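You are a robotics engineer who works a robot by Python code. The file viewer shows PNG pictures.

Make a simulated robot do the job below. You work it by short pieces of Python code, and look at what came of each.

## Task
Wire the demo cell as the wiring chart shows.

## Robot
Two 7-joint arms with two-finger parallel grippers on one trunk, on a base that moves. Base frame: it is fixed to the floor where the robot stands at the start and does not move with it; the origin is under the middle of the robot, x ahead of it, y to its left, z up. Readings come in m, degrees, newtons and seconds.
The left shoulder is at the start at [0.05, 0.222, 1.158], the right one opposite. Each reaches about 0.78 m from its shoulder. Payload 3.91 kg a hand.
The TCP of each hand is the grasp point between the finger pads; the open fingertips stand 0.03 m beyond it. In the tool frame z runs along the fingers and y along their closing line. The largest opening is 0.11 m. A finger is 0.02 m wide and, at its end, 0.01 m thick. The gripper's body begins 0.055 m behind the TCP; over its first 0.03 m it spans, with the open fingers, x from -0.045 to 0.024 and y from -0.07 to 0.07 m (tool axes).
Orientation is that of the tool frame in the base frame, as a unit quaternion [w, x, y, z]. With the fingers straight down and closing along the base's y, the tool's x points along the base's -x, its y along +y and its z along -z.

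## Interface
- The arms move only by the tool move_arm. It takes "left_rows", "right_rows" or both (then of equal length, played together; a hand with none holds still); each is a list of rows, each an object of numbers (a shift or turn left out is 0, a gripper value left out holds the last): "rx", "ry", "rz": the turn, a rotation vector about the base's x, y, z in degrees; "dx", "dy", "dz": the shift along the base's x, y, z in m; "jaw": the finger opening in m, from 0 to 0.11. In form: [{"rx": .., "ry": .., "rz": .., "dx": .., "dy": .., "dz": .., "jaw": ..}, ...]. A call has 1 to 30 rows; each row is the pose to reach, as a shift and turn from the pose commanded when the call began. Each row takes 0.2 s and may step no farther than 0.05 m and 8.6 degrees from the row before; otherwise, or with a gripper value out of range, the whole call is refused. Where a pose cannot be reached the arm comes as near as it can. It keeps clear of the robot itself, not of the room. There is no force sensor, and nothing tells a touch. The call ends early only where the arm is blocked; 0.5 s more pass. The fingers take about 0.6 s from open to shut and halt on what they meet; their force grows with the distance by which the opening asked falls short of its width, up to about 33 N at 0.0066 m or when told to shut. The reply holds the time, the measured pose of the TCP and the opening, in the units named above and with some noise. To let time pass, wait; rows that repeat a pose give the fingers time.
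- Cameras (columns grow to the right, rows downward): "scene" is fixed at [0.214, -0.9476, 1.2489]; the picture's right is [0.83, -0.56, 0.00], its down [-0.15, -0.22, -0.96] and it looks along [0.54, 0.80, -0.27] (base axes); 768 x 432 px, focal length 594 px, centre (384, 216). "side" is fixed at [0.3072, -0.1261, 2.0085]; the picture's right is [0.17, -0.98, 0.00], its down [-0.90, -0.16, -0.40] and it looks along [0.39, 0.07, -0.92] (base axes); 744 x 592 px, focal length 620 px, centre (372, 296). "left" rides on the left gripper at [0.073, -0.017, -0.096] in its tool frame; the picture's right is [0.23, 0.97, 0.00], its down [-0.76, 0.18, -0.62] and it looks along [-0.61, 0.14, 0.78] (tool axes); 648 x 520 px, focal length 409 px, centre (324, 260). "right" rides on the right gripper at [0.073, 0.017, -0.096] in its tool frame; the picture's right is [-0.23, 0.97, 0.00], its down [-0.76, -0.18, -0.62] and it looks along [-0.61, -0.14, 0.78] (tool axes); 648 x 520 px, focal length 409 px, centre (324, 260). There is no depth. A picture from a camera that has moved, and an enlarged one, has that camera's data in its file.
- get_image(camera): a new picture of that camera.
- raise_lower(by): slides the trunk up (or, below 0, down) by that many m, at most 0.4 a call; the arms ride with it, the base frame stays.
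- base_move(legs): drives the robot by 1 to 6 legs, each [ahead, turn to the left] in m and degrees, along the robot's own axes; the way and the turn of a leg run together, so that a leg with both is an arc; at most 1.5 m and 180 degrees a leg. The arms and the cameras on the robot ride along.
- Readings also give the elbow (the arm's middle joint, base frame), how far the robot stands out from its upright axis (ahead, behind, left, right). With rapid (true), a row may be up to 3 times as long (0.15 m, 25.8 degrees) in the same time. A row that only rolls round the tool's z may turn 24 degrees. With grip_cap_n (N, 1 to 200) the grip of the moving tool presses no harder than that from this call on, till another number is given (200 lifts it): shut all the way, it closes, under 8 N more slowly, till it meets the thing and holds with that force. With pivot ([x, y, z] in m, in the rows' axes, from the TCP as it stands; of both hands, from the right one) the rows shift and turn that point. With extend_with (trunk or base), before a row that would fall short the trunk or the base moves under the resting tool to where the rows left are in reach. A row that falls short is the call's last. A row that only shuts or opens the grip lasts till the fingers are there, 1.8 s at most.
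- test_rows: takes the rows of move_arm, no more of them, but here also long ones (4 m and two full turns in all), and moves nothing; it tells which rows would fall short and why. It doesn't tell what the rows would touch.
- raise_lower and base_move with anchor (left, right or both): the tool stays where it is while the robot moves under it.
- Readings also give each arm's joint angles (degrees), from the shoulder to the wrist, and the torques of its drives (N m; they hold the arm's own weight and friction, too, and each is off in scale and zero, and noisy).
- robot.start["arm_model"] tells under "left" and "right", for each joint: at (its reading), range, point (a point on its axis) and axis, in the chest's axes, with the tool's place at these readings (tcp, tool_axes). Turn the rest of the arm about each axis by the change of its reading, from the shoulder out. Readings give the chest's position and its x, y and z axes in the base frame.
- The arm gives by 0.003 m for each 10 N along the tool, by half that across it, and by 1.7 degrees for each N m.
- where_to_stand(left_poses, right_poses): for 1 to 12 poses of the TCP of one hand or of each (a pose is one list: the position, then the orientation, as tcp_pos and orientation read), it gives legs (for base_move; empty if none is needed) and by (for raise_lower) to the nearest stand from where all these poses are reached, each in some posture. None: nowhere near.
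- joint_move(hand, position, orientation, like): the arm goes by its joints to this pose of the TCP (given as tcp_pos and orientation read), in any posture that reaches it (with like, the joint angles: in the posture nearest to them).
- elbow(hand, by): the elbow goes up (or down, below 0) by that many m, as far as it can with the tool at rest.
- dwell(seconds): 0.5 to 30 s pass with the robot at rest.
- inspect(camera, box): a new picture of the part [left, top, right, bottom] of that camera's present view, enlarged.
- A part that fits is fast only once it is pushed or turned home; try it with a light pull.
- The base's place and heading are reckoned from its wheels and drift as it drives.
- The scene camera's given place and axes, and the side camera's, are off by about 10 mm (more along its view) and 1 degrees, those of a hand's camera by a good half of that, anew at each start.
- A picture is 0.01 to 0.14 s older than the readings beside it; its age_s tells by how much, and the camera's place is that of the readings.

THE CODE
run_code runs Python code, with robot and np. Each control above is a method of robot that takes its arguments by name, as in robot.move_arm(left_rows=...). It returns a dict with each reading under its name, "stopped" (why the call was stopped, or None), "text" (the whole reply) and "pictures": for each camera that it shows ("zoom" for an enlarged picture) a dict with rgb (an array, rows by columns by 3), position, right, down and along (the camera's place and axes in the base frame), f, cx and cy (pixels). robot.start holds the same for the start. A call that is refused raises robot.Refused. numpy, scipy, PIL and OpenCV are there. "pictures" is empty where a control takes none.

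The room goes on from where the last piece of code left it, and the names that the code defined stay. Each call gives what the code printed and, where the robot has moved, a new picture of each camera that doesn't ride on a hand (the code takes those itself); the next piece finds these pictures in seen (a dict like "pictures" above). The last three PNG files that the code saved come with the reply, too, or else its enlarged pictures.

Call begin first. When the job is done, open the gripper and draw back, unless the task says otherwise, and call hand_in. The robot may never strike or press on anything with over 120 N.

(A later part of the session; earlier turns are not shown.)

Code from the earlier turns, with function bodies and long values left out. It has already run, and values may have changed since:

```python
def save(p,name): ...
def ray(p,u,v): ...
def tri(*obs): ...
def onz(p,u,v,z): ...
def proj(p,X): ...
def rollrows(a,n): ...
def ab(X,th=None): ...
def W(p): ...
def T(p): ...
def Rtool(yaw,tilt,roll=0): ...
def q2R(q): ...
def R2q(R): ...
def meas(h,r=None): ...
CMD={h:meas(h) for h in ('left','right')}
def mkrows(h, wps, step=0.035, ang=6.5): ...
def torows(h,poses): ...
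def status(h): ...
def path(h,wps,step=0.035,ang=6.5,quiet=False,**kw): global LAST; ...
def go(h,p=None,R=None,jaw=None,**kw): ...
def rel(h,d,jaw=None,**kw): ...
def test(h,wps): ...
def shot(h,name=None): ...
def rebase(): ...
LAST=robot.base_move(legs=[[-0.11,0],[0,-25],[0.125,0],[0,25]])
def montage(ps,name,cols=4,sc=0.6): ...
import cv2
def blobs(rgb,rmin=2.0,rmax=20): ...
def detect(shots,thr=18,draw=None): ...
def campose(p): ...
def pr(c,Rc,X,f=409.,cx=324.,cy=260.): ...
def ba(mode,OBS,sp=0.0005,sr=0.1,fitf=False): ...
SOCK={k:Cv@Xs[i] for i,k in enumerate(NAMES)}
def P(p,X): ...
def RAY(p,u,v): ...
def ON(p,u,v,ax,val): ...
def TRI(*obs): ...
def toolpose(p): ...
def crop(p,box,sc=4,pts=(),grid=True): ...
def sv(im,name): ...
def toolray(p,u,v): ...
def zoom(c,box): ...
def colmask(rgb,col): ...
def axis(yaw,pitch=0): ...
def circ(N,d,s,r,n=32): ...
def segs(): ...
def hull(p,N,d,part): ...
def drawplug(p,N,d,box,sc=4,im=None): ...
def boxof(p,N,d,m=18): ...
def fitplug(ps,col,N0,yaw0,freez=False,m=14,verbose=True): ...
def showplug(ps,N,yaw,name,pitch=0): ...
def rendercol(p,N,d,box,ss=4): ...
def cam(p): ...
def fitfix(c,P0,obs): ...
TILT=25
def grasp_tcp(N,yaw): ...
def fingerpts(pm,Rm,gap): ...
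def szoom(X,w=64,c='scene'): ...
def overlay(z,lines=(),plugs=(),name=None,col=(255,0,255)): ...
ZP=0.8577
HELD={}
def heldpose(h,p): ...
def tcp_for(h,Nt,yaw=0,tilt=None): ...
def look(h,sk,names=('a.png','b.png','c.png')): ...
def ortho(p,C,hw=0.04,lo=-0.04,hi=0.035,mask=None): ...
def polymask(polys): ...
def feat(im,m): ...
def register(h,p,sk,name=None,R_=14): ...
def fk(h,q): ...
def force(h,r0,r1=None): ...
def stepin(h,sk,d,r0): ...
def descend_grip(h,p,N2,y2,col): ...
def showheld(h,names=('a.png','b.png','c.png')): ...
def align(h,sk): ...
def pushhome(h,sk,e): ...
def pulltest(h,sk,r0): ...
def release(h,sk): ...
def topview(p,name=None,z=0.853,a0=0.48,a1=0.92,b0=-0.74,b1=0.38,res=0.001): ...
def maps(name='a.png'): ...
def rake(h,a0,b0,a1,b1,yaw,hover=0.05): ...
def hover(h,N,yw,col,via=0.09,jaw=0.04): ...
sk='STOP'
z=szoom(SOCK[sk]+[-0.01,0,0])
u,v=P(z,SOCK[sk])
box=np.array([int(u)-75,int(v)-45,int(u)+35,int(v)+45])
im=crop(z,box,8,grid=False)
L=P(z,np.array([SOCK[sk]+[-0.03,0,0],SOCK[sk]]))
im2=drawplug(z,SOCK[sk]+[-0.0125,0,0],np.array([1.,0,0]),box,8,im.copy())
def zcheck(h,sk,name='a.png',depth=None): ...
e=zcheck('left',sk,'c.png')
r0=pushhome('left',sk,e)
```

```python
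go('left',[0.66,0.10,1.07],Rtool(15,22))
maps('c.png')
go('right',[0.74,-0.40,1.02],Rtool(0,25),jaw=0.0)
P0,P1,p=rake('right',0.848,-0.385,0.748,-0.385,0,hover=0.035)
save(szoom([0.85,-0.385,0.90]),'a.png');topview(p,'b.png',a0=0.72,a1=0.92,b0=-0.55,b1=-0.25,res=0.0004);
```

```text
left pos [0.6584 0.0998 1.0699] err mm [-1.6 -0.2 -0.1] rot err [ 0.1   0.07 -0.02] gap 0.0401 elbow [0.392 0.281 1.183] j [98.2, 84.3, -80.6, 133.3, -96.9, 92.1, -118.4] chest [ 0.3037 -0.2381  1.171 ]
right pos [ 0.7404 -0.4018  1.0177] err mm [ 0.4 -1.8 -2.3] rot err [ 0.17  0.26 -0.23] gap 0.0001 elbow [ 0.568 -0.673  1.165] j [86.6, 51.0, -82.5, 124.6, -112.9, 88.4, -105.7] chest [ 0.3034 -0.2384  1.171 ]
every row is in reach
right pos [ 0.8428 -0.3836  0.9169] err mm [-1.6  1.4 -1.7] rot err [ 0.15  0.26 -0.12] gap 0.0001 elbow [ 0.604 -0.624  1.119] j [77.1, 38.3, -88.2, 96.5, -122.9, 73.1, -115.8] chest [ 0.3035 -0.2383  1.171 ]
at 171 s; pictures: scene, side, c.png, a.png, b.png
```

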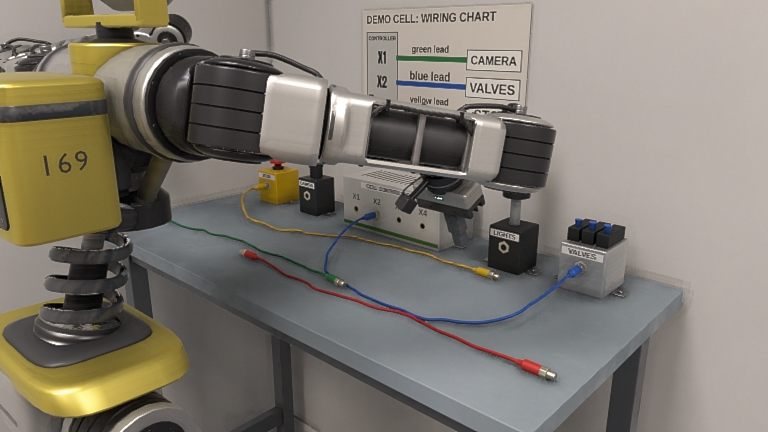

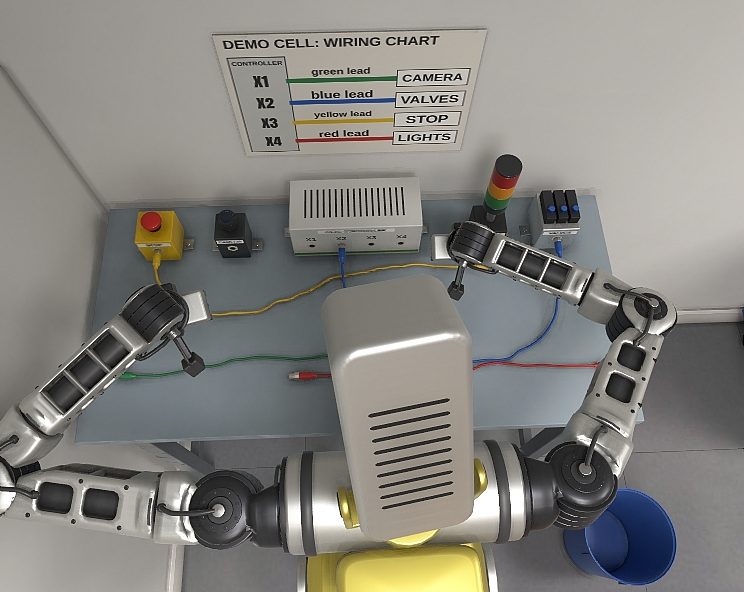

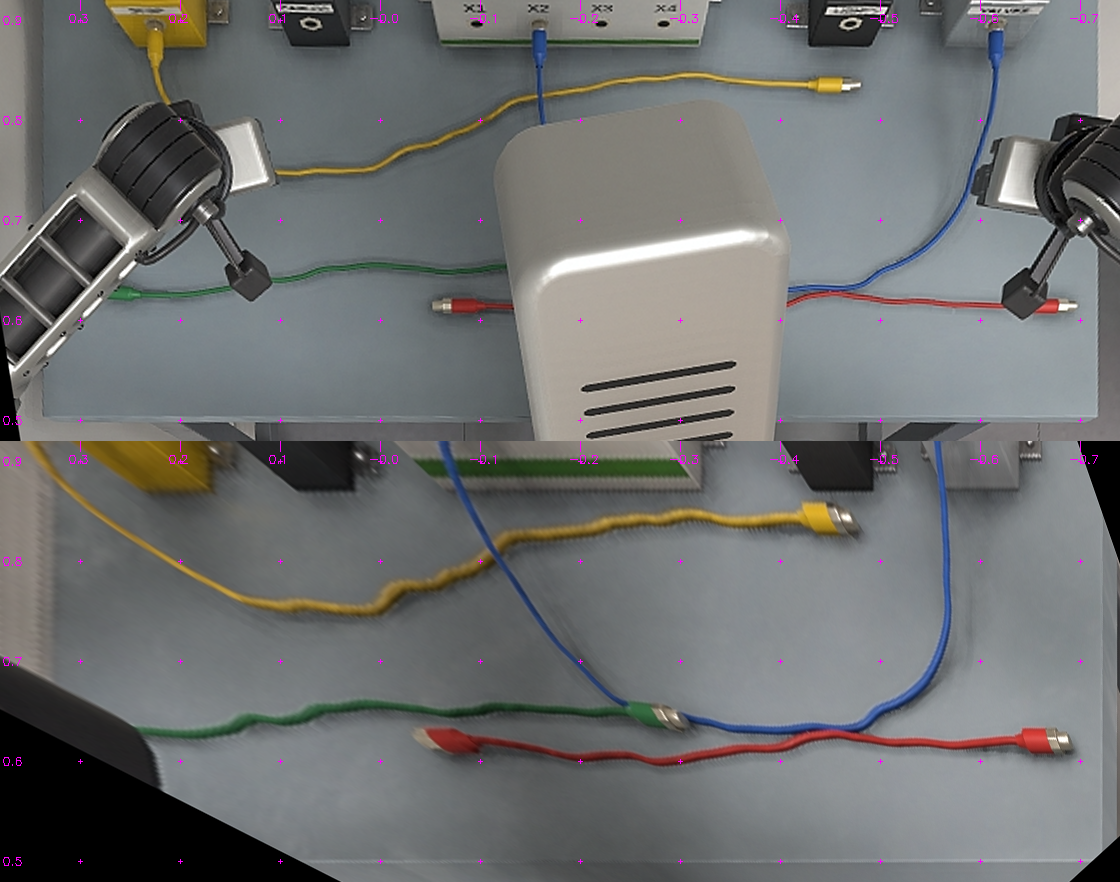

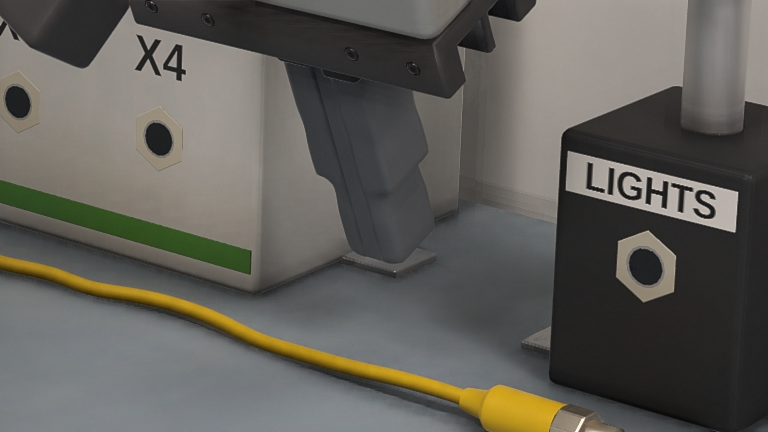

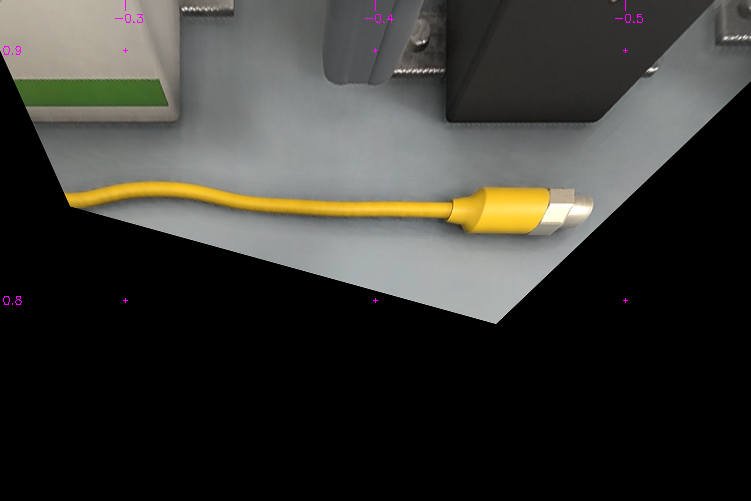

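```python
r0=LAST;go('right',P0,step=0.01);print(force('right',r0))
go('right',P1,step=0.01);rel('right',[0.008,0,0.04],step=0.02)
go('right',[0.70,-0.38,0.99],Rtool(-50,25),jaw=0.04)
p=shot('right','b.png')
maps('c.png')
```

```text
right pos [ 0.8463 -0.3874  0.8842] err mm [ 0.6 -1.8 -0.4] rot err [ 0.17  0.26 -0.23] gap 0.0001 elbow [ 0.6   -0.618  1.102] j [73.9, 37.6, -89.7, 94.0, -126.0, 69.3, -115.4] chest [ 0.3037 -0.2383  1.171 ]
[ 1.1  0.7 -1.8]
right pos [ 0.7459 -0.3868  0.8838] err mm [ 0.2 -1.2 -0.8] rot err [0.27 0.   0.27] gap 0.0001 elbow [ 0.57  -0.655  1.106] j [71.9, 46.7, -93.2, 118.2, -133.5, 75.6, -100.8] chest [ 0.3044 -0.2377  1.1734]
right pos [ 0.7547 -0.388   0.9249] err mm [ 1.  -2.4  0.3] rot err [0.26 0.12 0.39] gap 0.0001 elbow [ 0.576 -0.657  1.123] j [76.4, 47.2, -90.0, 119.1, -127.1, 79.0, -103.4] chest [ 0.3044 -0.2378  1.1734]
right pos [ 0.6995 -0.3813  0.9885] err mm [-0.5 -1.3 -1.5] rot err [-0.23  0.06 -0.1 ] gap 0.04 elbow [ 0.618 -0.605  1.172] j [89.7, 34.7, -92.2, 121.3, -108.6, 106.7, -44.3] chest [ 0.3044 -0.2378  1.1729]
at 177 s; pictures: scene, side, b.png, c.png
```

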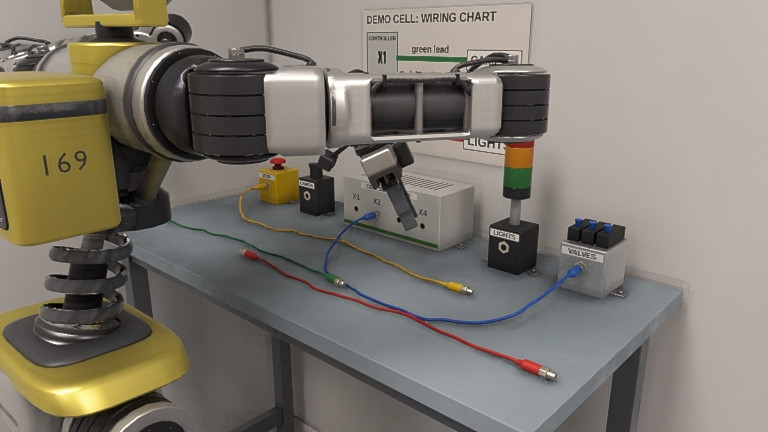

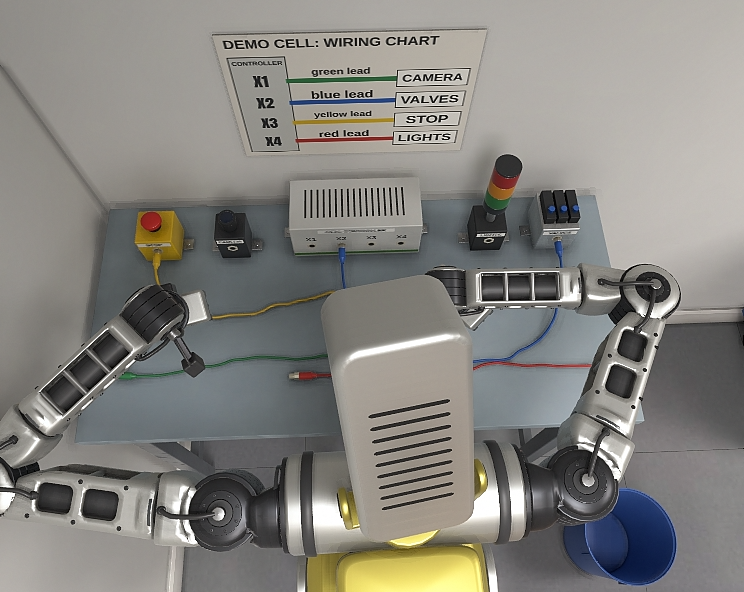

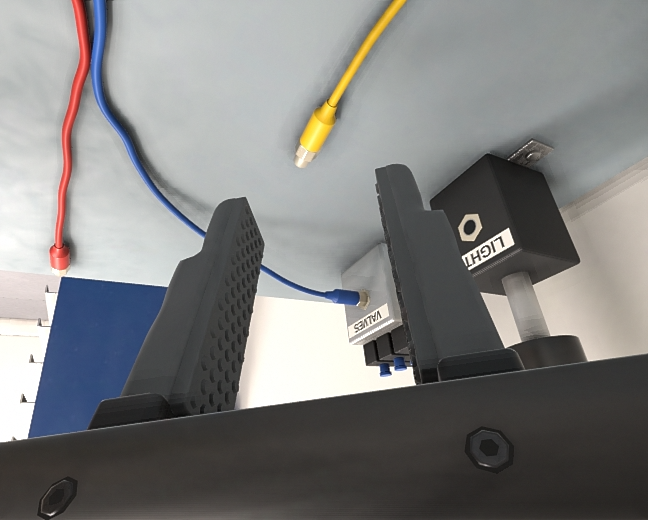

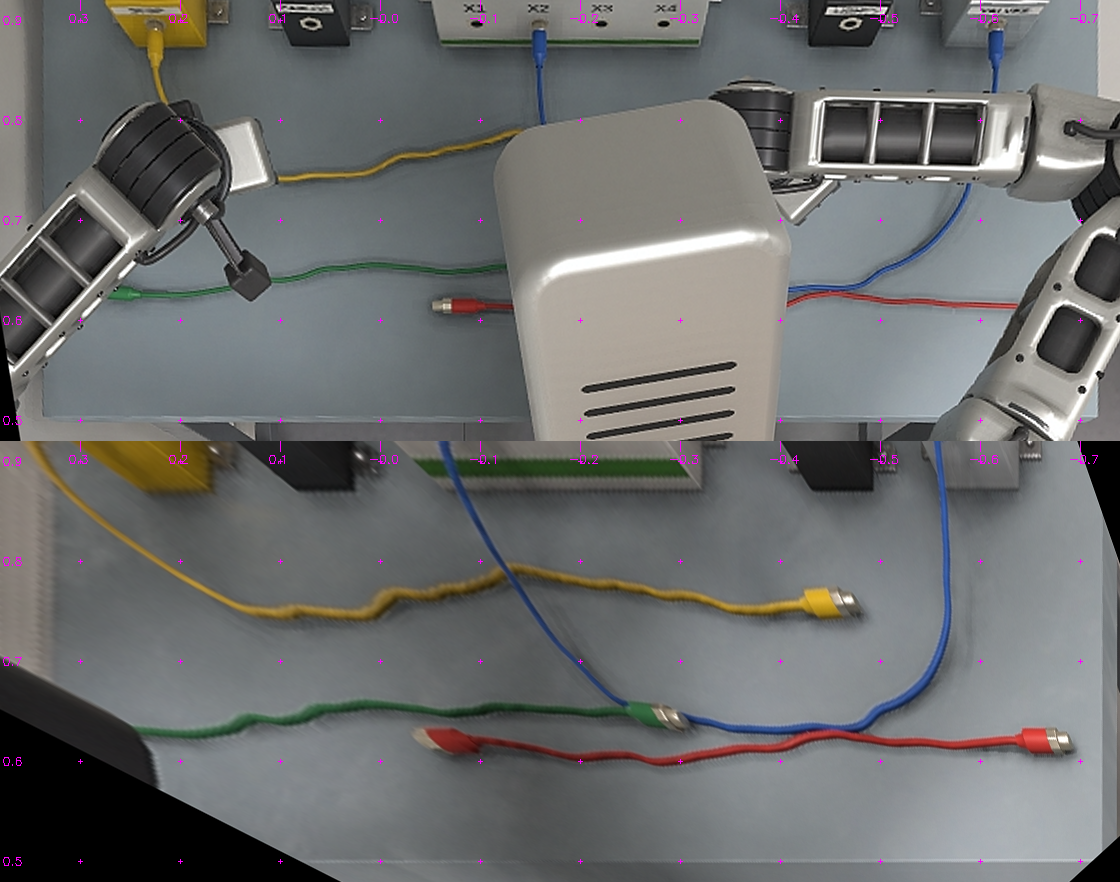

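```python
N=ON(p,303,158,2,ZP);Nb=ON(p,331,104,2,ZP);yw=np.degrees(np.arctan2(*(N-Nb)[[1,0]]))
N,yw=fitplug([p],'yellow',N,yw)
p,N2,y2=hover('right',N,yw,'yellow')
assert np.linalg.norm(N2-N)<0.005
def descend_grip(h,p,N2,y2,col):
    G=grasp_tcp(N2,y2);pm,Rm=toolpose(p);err=pm-CMD[h][0];err[2]=np.clip((err[2]+meas(h)[0][2]-CMD[h][0][2])/2,-0.001,0.001)
    r0=LAST
    path(h,[(G-err+[0,0,0.012],Rtool(y2,TILT),None),(G-err,None,None)],step=0.01)
    p=shot(h);pm,Rm=toolpose(p);print('F',force(h,r0),'tcp-G',(pm-G)*1e3)
    zs=[pm[2],meas(h)[0][2]]
    go(h,jaw=0.02,quiet=True);zs+=[toolpose(shot(h))[0][2],meas(h)[0][2]];go(h,jaw=0.0);zs+=[toolpose(shot(h))[0][2],meas(h)[0][2]]
    print('z reads',np.array(zs))
    zp=ZP-(0.0008 if h=='left' else 0)+pm[2]-np.mean(zs)
    N3,y3=fitplug([p],col,[N2[0],N2[1],zp],y2,m=6)
    n=Rm.T@(N3-pm);n[1]=0;d=Rm.T@axis(y3);d[1]=0;d/=np.linalg.norm(d)
    HELD[h]=(n,d);print('held',HELD[h])
descend_grip('right',p,N2,y2,'yellow')
rel('right',[0,0.008,0.04],step=0.012)
p=showheld('right')
```

```text
yellow N [ 0.7501 -0.4692  0.8577] yaw -86.1 cost 29.9
every row is in reach
right pos [ 0.7496 -0.4393  0.9156] err mm [ 1.6 -1.6 -2.7] rot err [-0.16 -0.04  0.23] gap 0.04 elbow [ 0.619 -0.609  1.168] j [90.9, 34.8, -106.1, 100.7, -103.4, 97.0, -26.0] chest [ 0.3048 -0.2374  1.1679]
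yellow N [ 0.7521 -0.4705  0.8577] yaw -84.8 cost 7.4
right pos [ 0.7506 -0.4366  0.8834] err mm [ 2.4  0.2 -0.9] rot err [-0.04 -0.16  0.01] gap 0.04 elbow [ 0.622 -0.601  1.15 ] j [87.4, 33.5, -107.9, 98.8, -106.8, 93.7, -25.9] chest [ 0.3049 -0.2372  1.1679]
F [ 0.3 -0.8 -2. ] tcp-G [-0.6171  1.0737  0.7096]
right pos [ 0.7489 -0.4371  0.883 ] err mm [ 0.8 -0.2 -1.3] rot err [-0.04 -0.16  0.01] gap 0.0126 elbow [ 0.623 -0.601  1.148] j [87.3, 33.7, -107.9, 99.0, -106.8, 93.7, -25.8] chest [ 0.3048 -0.2373  1.1679]
z reads [0.884  0.8834 0.8828 0.883  0.8828 0.883 ]
yellow N [ 0.7514 -0.4694  0.8585] yaw -85.4 cost 12.1
held (array([-0.0178,  0.    ,  0.0365]), array([-0.9049,  0.    ,  0.4256]))
right pos [ 0.7493 -0.4285  0.9238] err mm [ 1.2  0.4 -0.5] rot err [ 0.04 -0.2   0.18] gap 0.0126 elbow [ 0.622 -0.602  1.174] j [92.0, 33.5, -106.3, 100.9, -102.4, 97.3, -25.8] chest [ 0.3048 -0.2373  1.1684]
at 183 s; pictures: scene, side, a.png, b.png, c.png
```

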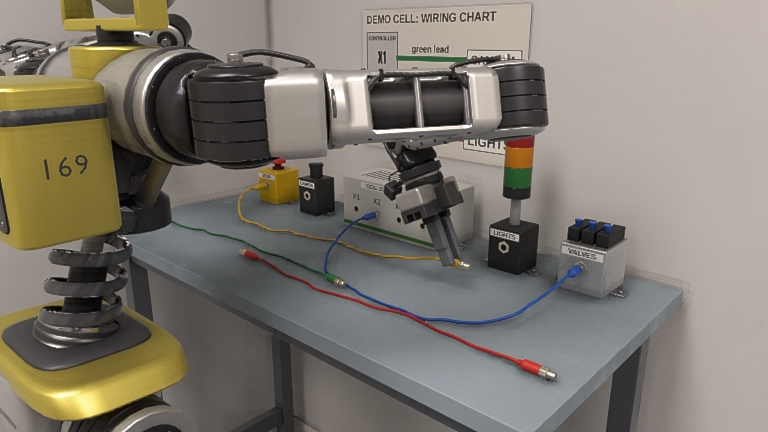

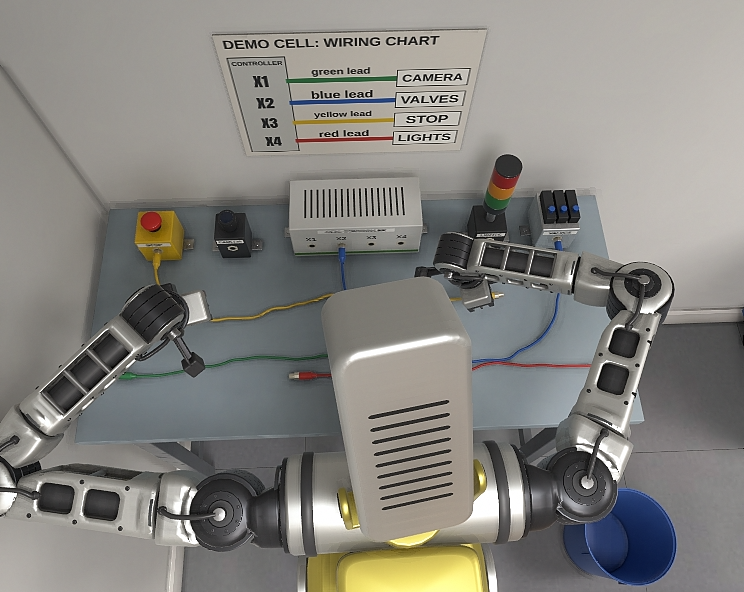

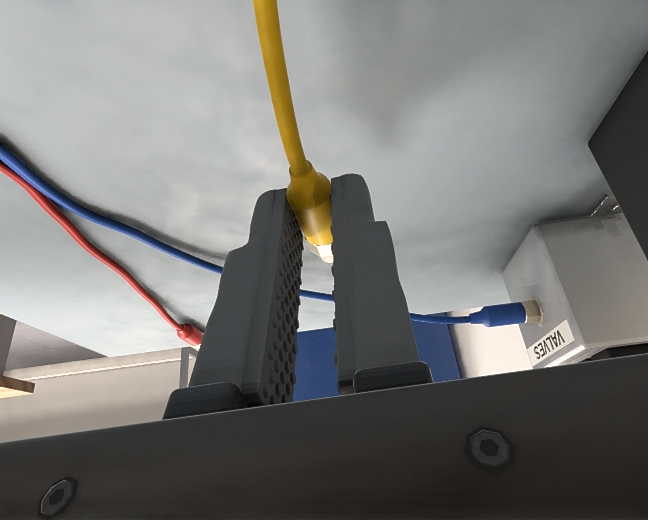

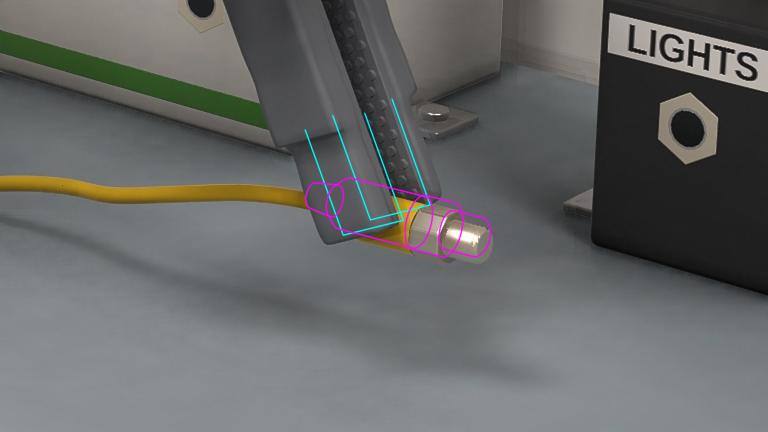

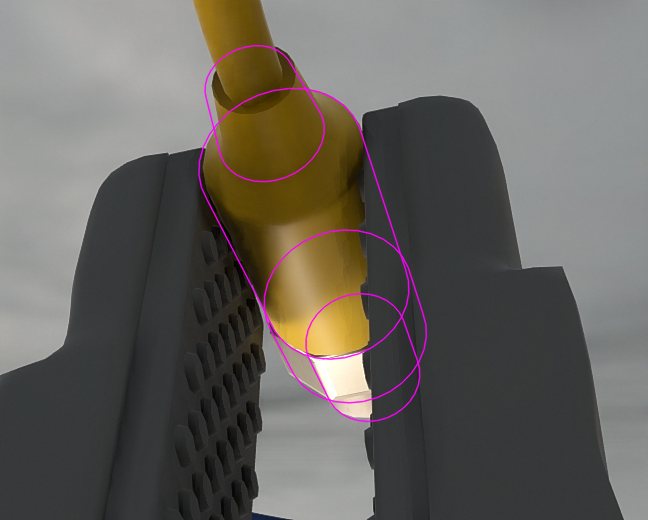

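```python
sk='X3'
test('right',[tcp_for('right',[0.78,-0.39,0.90],-60),tcp_for('right',[0.81,-0.31,0.90],-30),tcp_for('right',SOCK[sk]+[-0.04,0,0]),tcp_for('right',SOCK[sk]+[0.01,0,0])])
path('right',[tcp_for('right',[0.78,-0.39,0.90],-60)+(None,),tcp_for('right',[0.815,-0.31,0.90],-30)+(None,)],step=0.015,ang=4)
shot('right','a.png')
save(zoom('scene',[170,170,620,423]),'b.png')
```

```text
every row is in reach
right pos [ 0.7889 -0.2943  0.9263] err mm [ 1.3 -0.   0.7] rot err [ 0.   -0.18 -0.16] gap 0.0126 elbow [ 0.649 -0.526  1.175] j [93.0, 17.5, -106.9, 96.7, -112.7, 83.4, -65.3] chest [ 0.3048 -0.2372  1.1684]
at 186 s; pictures: scene, side, a.png, b.png
```

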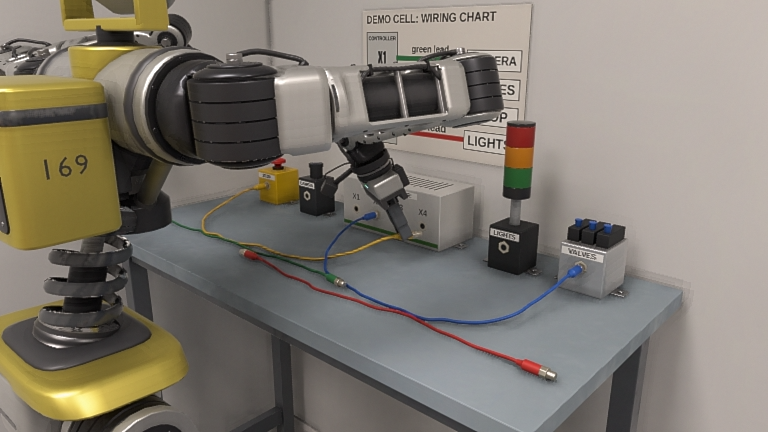

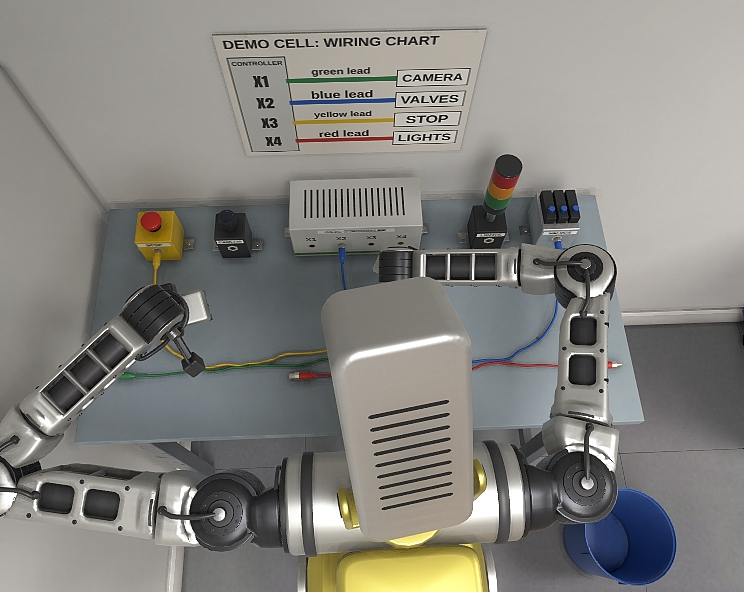

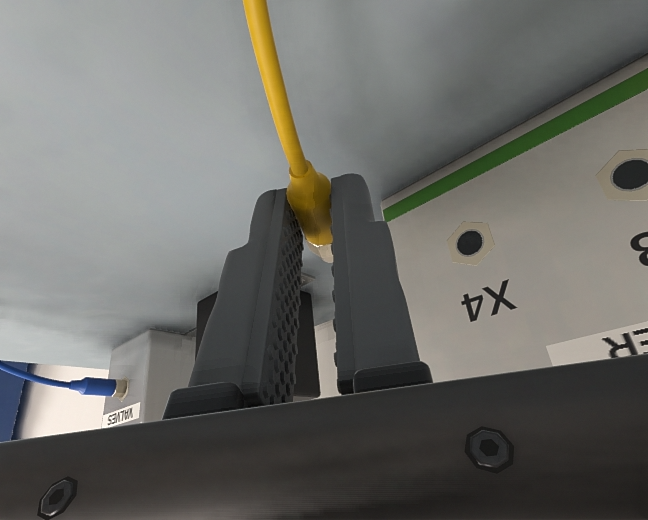

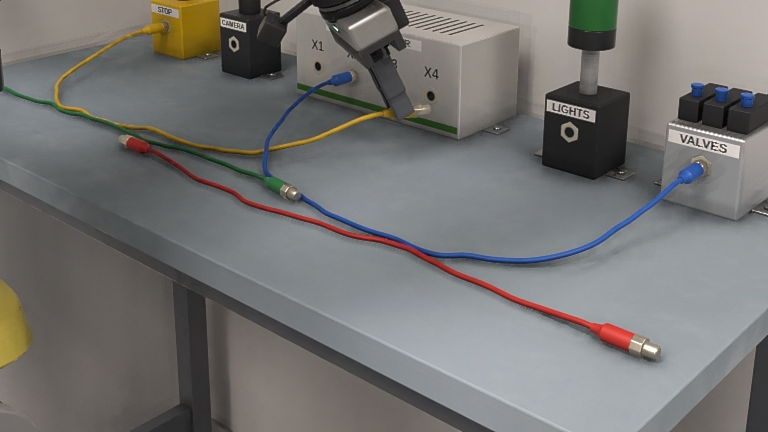

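```python
path('right',[tcp_for('right',[0.835,-0.255,0.897],-12)+(None,),tcp_for('right',SOCK[sk]+[-0.028,0,0])+(None,)],step=0.015,ang=4)
e=register('right',shot('right'),sk)
rel('right',[-0.007-e[0],-e[1],-e[2]*0.8],step=0.004,quiet=True)
e=zcheck('right',sk,'a.png')
p,z,zz=look('right',sk,('b.png','x.png','c.png'))
save(zoom('scene',[170,170,620,423]),'b.png');import os;os.remove('x.png')
```

```text
right pos [ 0.8137 -0.2191  0.9206] err mm [-0.3  0.5  0.3] rot err [ 0.11 -0.21  0.35] gap 0.0126 elbow [ 0.658 -0.49   1.172] j [91.7, 10.4, -106.5, 87.6, -113.7, 70.0, -94.2] chest [ 0.3048 -0.2372  1.1684]
ncc 0.87 off [ 0.   -0.02  0.39] nut-socket [-27.65   0.64   0.26] tip [-17.66   0.7    0.26]
ncc 0.68 off [ 0.   -0.41  0.83] nut-socket [-18.62  -1.42  -0.28] tip [-8.62 -1.39 -0.3 ]
px per mm 14.398257149629991
nut-socket mm [-18.623   -1.8293   0.5516] axis [ 1.      0.0025 -0.0017]
at 189 s; pictures: scene, side, a.png, c.png, b.png
```

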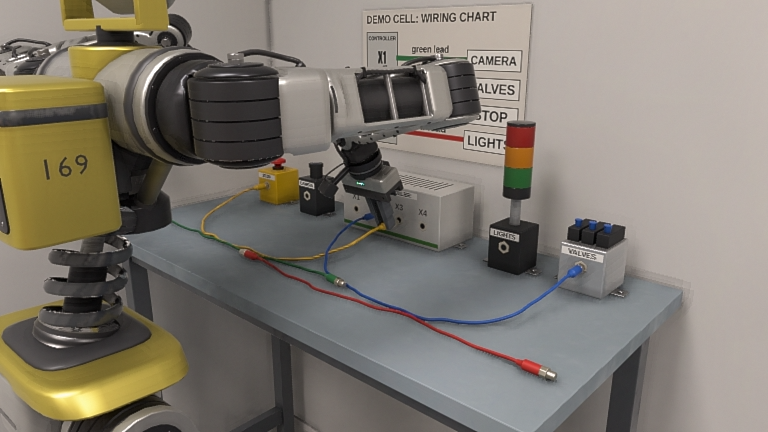

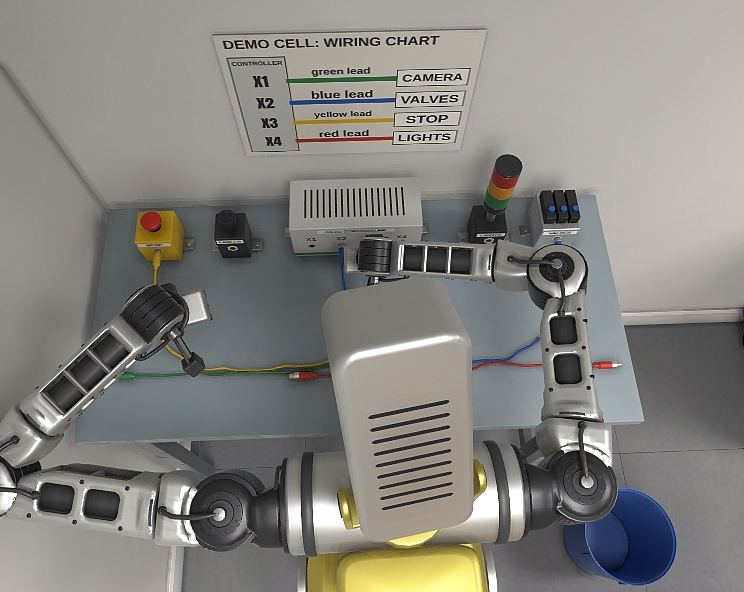

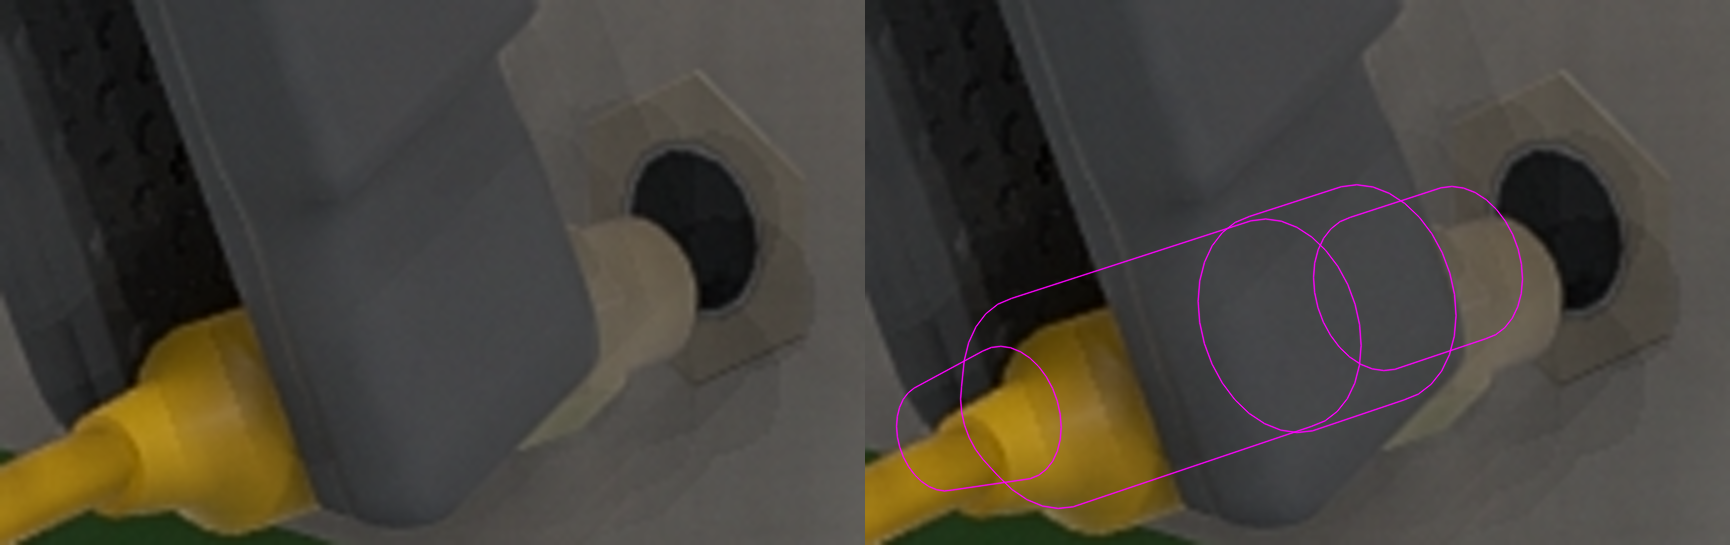

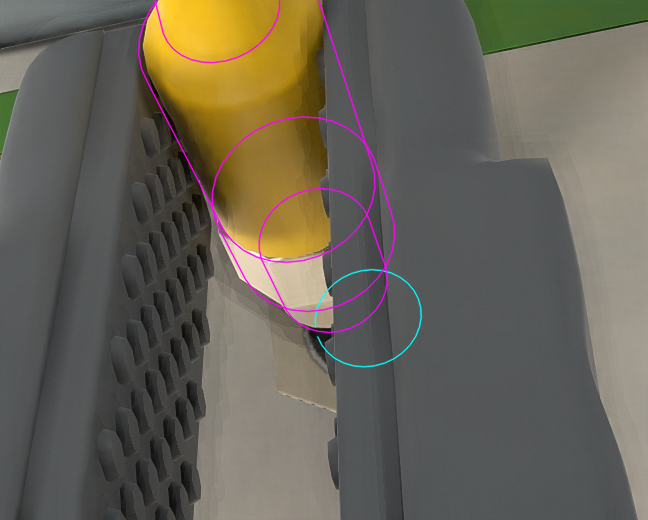

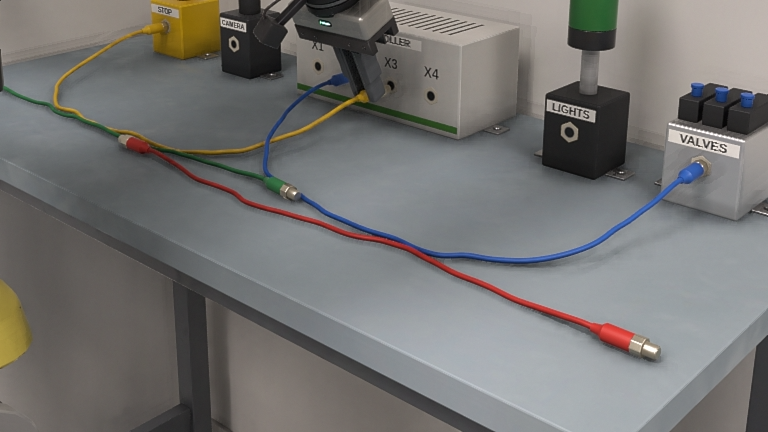

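```python
HELD['right']=(HELD['right'][0]+[-0.0010,0,0.0017],HELD['right'][1])
rel('right',[0.0015,0.0010,0.002],quiet=True)
e=zcheck('right',sk,'a.png')
register('right',shot('right'),sk,'b.png')
z=szoom(SOCK[sk]+[-0.01,0,0]);print([np.round((P(z,SOCK[sk]+0.001*np.eye(3)[i])-P(z,SOCK[sk]))*4,1) for i in range(3)])
```

```text
ncc 0.88 off [ 0.   -1.16  0.46] nut-socket [-13.92  -0.5   -0.02] tip [-3.92 -0.48 -0.03]
px per mm 14.398257149629991
ncc 0.88 off [ 0.   -1.16  0.46] nut-socket [-13.92  -0.5   -0.02] tip [-3.92 -0.48 -0.03]
[array([ 7.9, -2.6]), array([-9.1, -2.4]), array([  0.1, -11.5])]
at 190 s; pictures: scene, side, a.png, b.png
```

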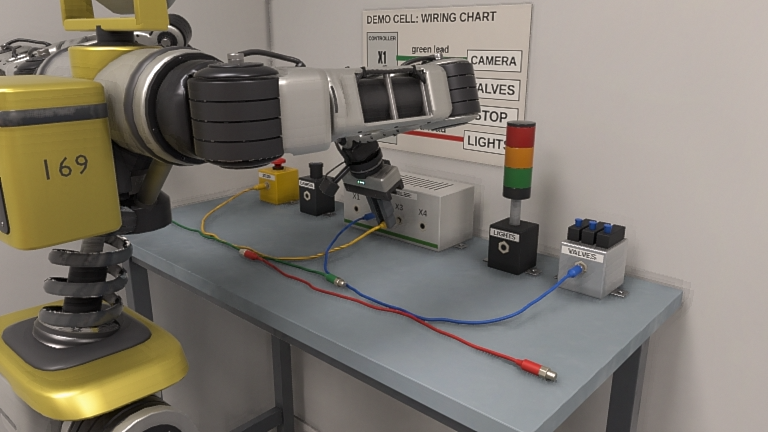

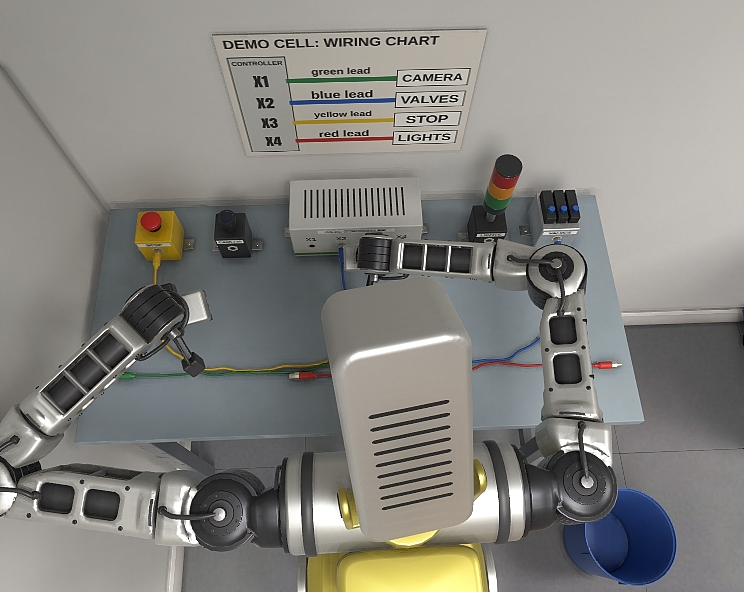

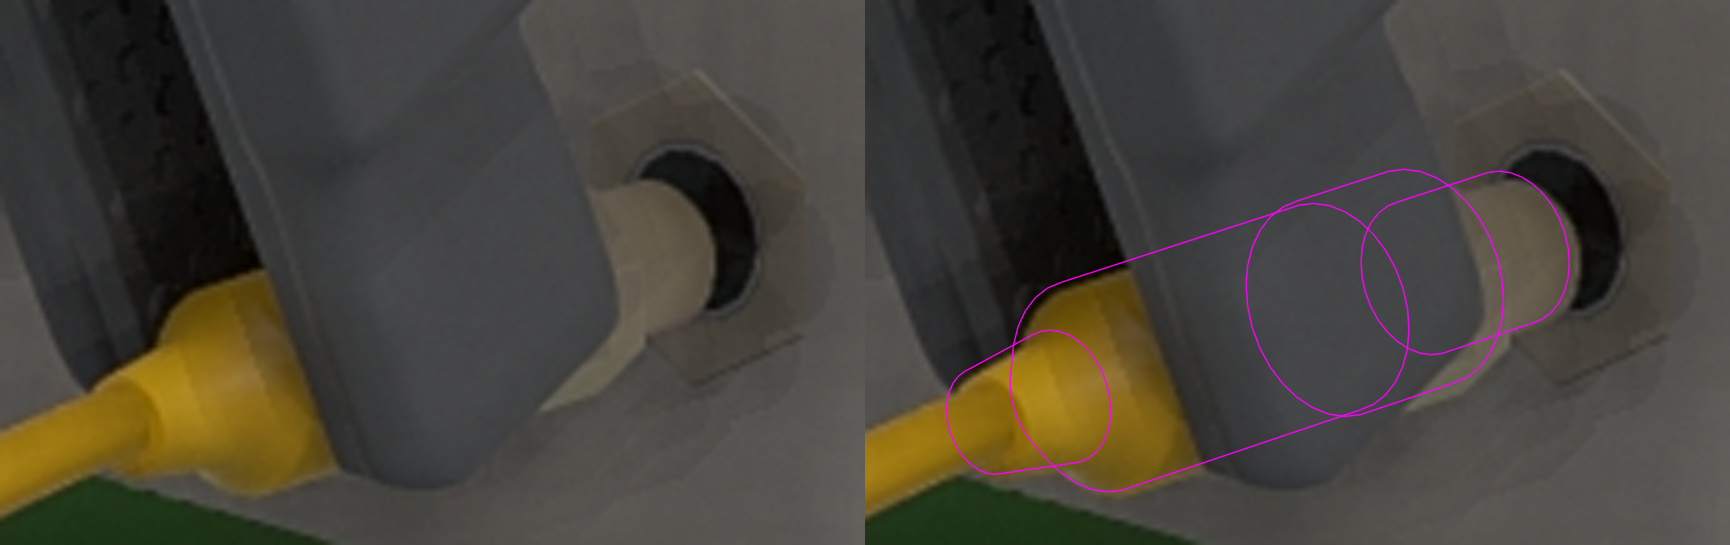

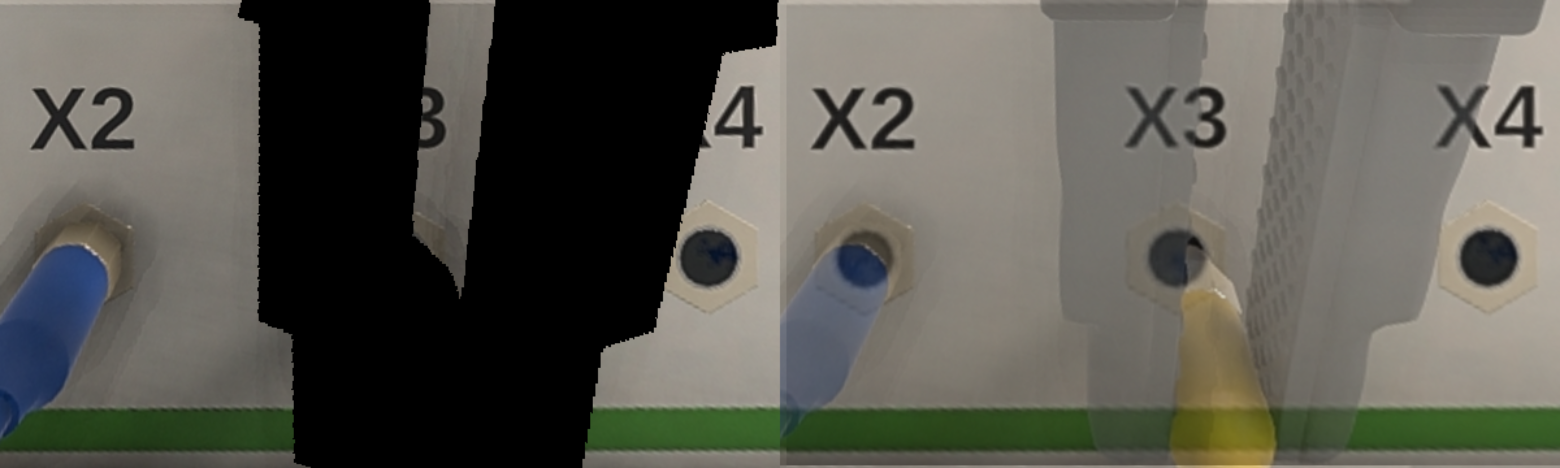

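```python
HELD['right']=(HELD['right'][0]+[-0.0002,0,0.0004],HELD['right'][1])
e=np.array([-0.0035,-0.0005,-0.0009])
r0=pushhome('right',sk,e)
if r0 is not None and pulltest('right',sk,r0): release('right',sk)
else: zcheck('right',sk)
```

```text
cmd nut -10.9 give [ 0.2 -2.1 -0.2] rot [ 0.13 -0.17  0.29] F [ 0.3  0.7 -1.3] gap 0.0126 ncc 0.79 off [ 0.   -0.41  1.09] nut-socket [-10.22  -0.95   0.47] tip [-0.22 -0.9   0.47]
cmd nut -7.9 give [-0.4 -2.3 -0.7] rot [ 0.12 -0.03  0.2 ] F [ 2.4  0.9 -2.2] gap 0.0126 ncc 0.88 off [ 0.   -0.1   0.61] nut-socket [-8.72 -0.95  0.62] tip [ 1.28 -0.92  0.59]
cmd nut -4.9 give [-1.8 -1.1 -0.7] rot [0.2  0.12 0.3 ] F [ 2.9 -0.1 -0.1] gap 0.0125 ncc 0.88 off [ 0.   -0.58  0.68] nut-socket [-6.44  0.41 -0.14] tip [ 3.56  0.46 -0.2 ]
cmd nut -1.9 give [-2.4 -0.8 -0.4] rot [0.08 0.3  0.24] F [ 6.5  0.7 -1.5] gap 0.0125 ncc 0.87 off [ 0.   -0.39  0.56] nut-socket [-4.29  0.31 -0.23] tip [ 5.71  0.35 -0.31]
cmd nut 0.1 give [-3.9 -1.  -0.4] rot [0.09 0.38 0.41] F [10.   1.3 -3.3] gap 0.0125 ncc 0.75 off [ 0.   -0.12  1.34] nut-socket [-3.2   0.12 -0.5 ] tip [ 6.79  0.19 -0.6 ]
cmd nut 2.1 give [-5.7  0.2  0.4] rot [0.1  0.54 0.44] F [11.   1.3 -2.1] gap 0.0125 ncc 0.86 off [0.   0.53 0.83] nut-socket [-3.85  0.47  0.23] tip [6.14 0.54 0.1 ]
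cmd nut 4.1 give [-3.9 -0.5 -0.5] rot [0.16 0.59 0.3 ] F [11.2  1.3 -2.4] gap 0.0125 ncc 0.73 off [0.   0.18 1.61] nut-socket [ 0.52  0.05 -0.61] tip [10.52  0.11 -0.74]
cmd nut 6.1 give [-4.5 -0.2 -0.5] rot [0.21 0.57 0.33] F [11.9  1.6 -2.7] gap 0.0125 ncc 0.65 off [0.   0.58 1.1 ] nut-socket [ 2.42 -0.1  -0.76] tip [12.42 -0.04 -0.89]
cmd nut 8.1 give [-7.4  0.2 -0.2] rot [0.14 0.79 0.26] F [14.4  2.8 -1.7] gap 0.0125 ncc 0.79 off [0.   0.5  0.37] nut-socket [0.35 0.66 0.34] tip [10.35  0.71  0.17]
cmd nut 10.1 give [-8.9 -0.2  0. ] rot [-0.01  0.95  0.19] F [19.9  4.  -5.1] gap 0.0125 ncc 0.88 off [ 0.   -0.2   0.96] nut-socket [ 1.19  0.44 -0.11] tip [11.18  0.48 -0.3 ]
cmd nut 1.0 give [-0.9  0.2 -0.9] rot [0.16 0.21 0.32] F [ 1.9 -0.9  1.5] gap 0.0125 ncc 0.65 off [ 0.    0.38 -0.48] nut-socket [-0.33  0.88  0.61] tip [9.67 0.94 0.54]
cmd nut -0.5 give [ 1.4 -0.3 -0.6] rot [0.23 0.08 0.36] F [-0.8 -2.   2.7] gap 0.0125 ncc 0.87 off [0.   0.24 1.18] nut-socket [ 1.4   0.28 -0.26] tip [11.4   0.34 -0.31]
cmd nut -2.0 give [ 2.5 -0.8 -0.7] rot [ 0.3  -0.19  0.43] F [-2.9 -2.7  2.1] gap 0.0125 ncc 0.88 off [ 0.   -0.72  0.92] nut-socket [ 0.96  0.37 -0.04] tip [10.96  0.44 -0.04]
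cmd nut -3.5 give [ 3.9 -0.5  0. ] rot [ 0.35 -0.35  0.32] F [-6.  -3.1  3.4] gap 0.0125 ncc 0.67 off [0.   0.25 0.68] nut-socket [-0.25  0.82  0.57] tip [9.75 0.88 0.6 ]
cmd nut 2.0 give [-0.6 -1.2  0.1] rot [0.31 0.09 0.42] F [ 1.8 -1.7  1.6] gap 0.0125 ncc 0.86 off [ 0.   -0.53  1.06] nut-socket [ 1.47  0.2  -0.28] tip [11.47  0.28 -0.33]
holds True
right pos [ 0.7535 -0.2207  1.0061] err mm [ 1.5 -1.7 -1.4] rot err [ 0.43 -0.24 -0.04] gap 0.0405 elbow [ 0.648 -0.508  1.226] j [101.4, 14.2, -100.1, 103.9, -106.4, 80.6, -86.3] chest [ 0.3026 -0.2373  1.1687]
at 201 s; pictures: scene, side, a.png, b.png
```

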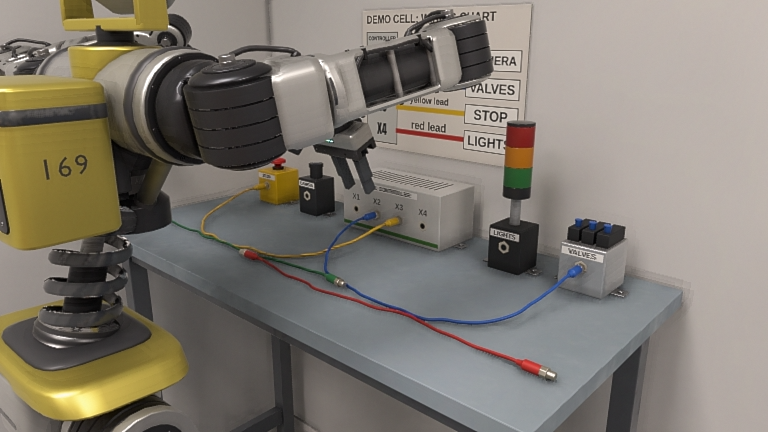

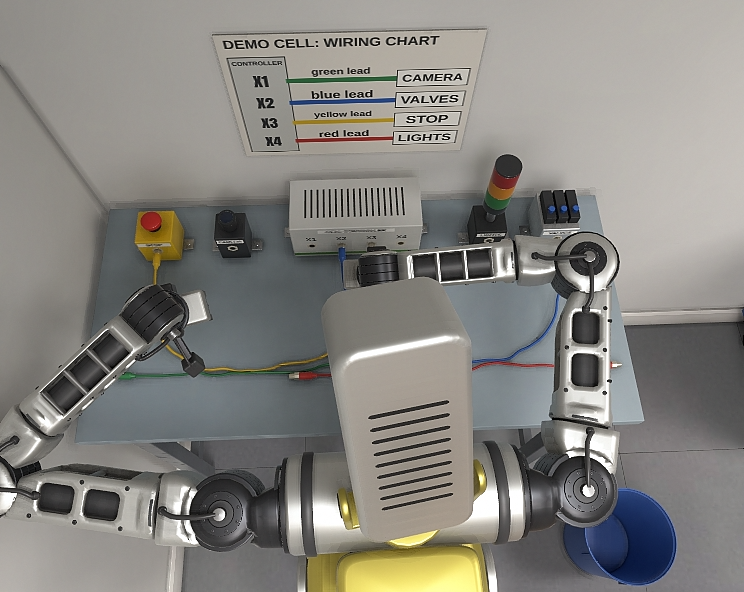

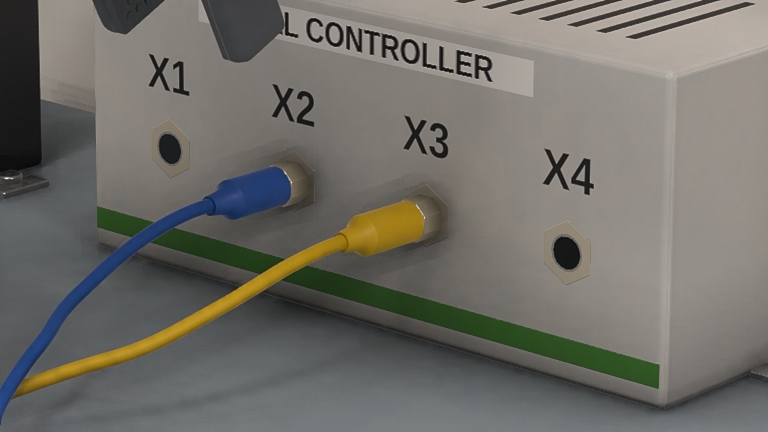

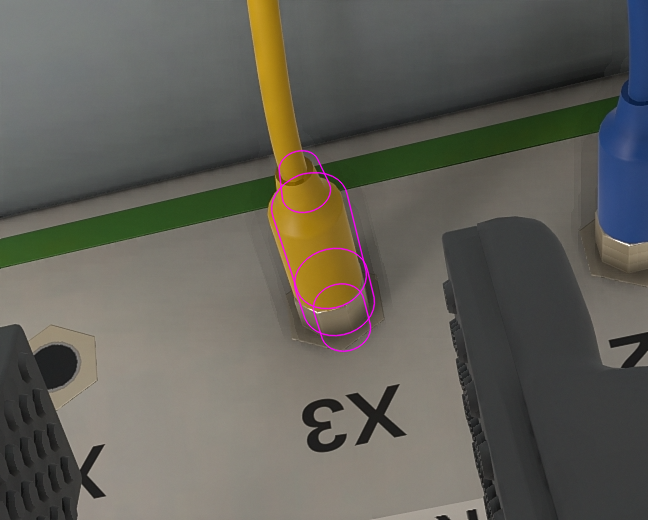

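```python
test('right',[([0.66,-0.27,1.03],Rtool(-40,10)),([0.64,-0.25,1.0],Rtool(-90,5))])
go('right',[0.66,-0.27,1.03],Rtool(-40,10),jaw=0.11);go('right',[0.64,-0.25,1.0],Rtool(-90,5))
p=shot('right','a.png');topview(p,'b.png',a0=0.52,a1=0.78,b0=-0.46,b1=-0.05,res=0.0004)
go('left',[0.63,0.04,1.03],Rtool(0,-5),jaw=0.11)
pl=shot('left');topview(pl,'c.png',a0=0.52,a1=0.80,b0=-0.22,b1=0.3,res=0.0004);
```

```text
every row is in reach
right pos [ 0.6591 -0.2722  1.0293] err mm [-0.9 -2.2 -0.7] rot err [ 0.25 -0.06  0.11] gap 0.1098 elbow [ 0.642 -0.538  1.234] j [103.2, 20.9, -93.7, 115.1, -85.5, 92.6, -45.4] chest [ 0.3042 -0.2374  1.1705]
right pos [ 0.6423 -0.2517  0.9999] err mm [ 2.3 -1.7 -0.1] rot err [ 0.02 -0.07 -0.24] gap 0.1098 elbow [ 0.649 -0.522  1.215] j [99.3, 17.4, -95.4, 111.9, -82.3, 89.2, 5.3] chest [ 0.3042 -0.2374  1.1705]
left pos [0.6284 0.0406 1.0307] err mm [-1.6  0.6  0.7] rot err [-0.18 -0.03  0.06] gap 0.1097 elbow [0.463 0.261 1.187] j [93.9, 70.0, -85.3, 125.4, -79.9, 98.8, -125.0] chest [ 0.3044 -0.2381  1.1778]
at 206 s; pictures: scene, side, a.png, b.png, c.png
```

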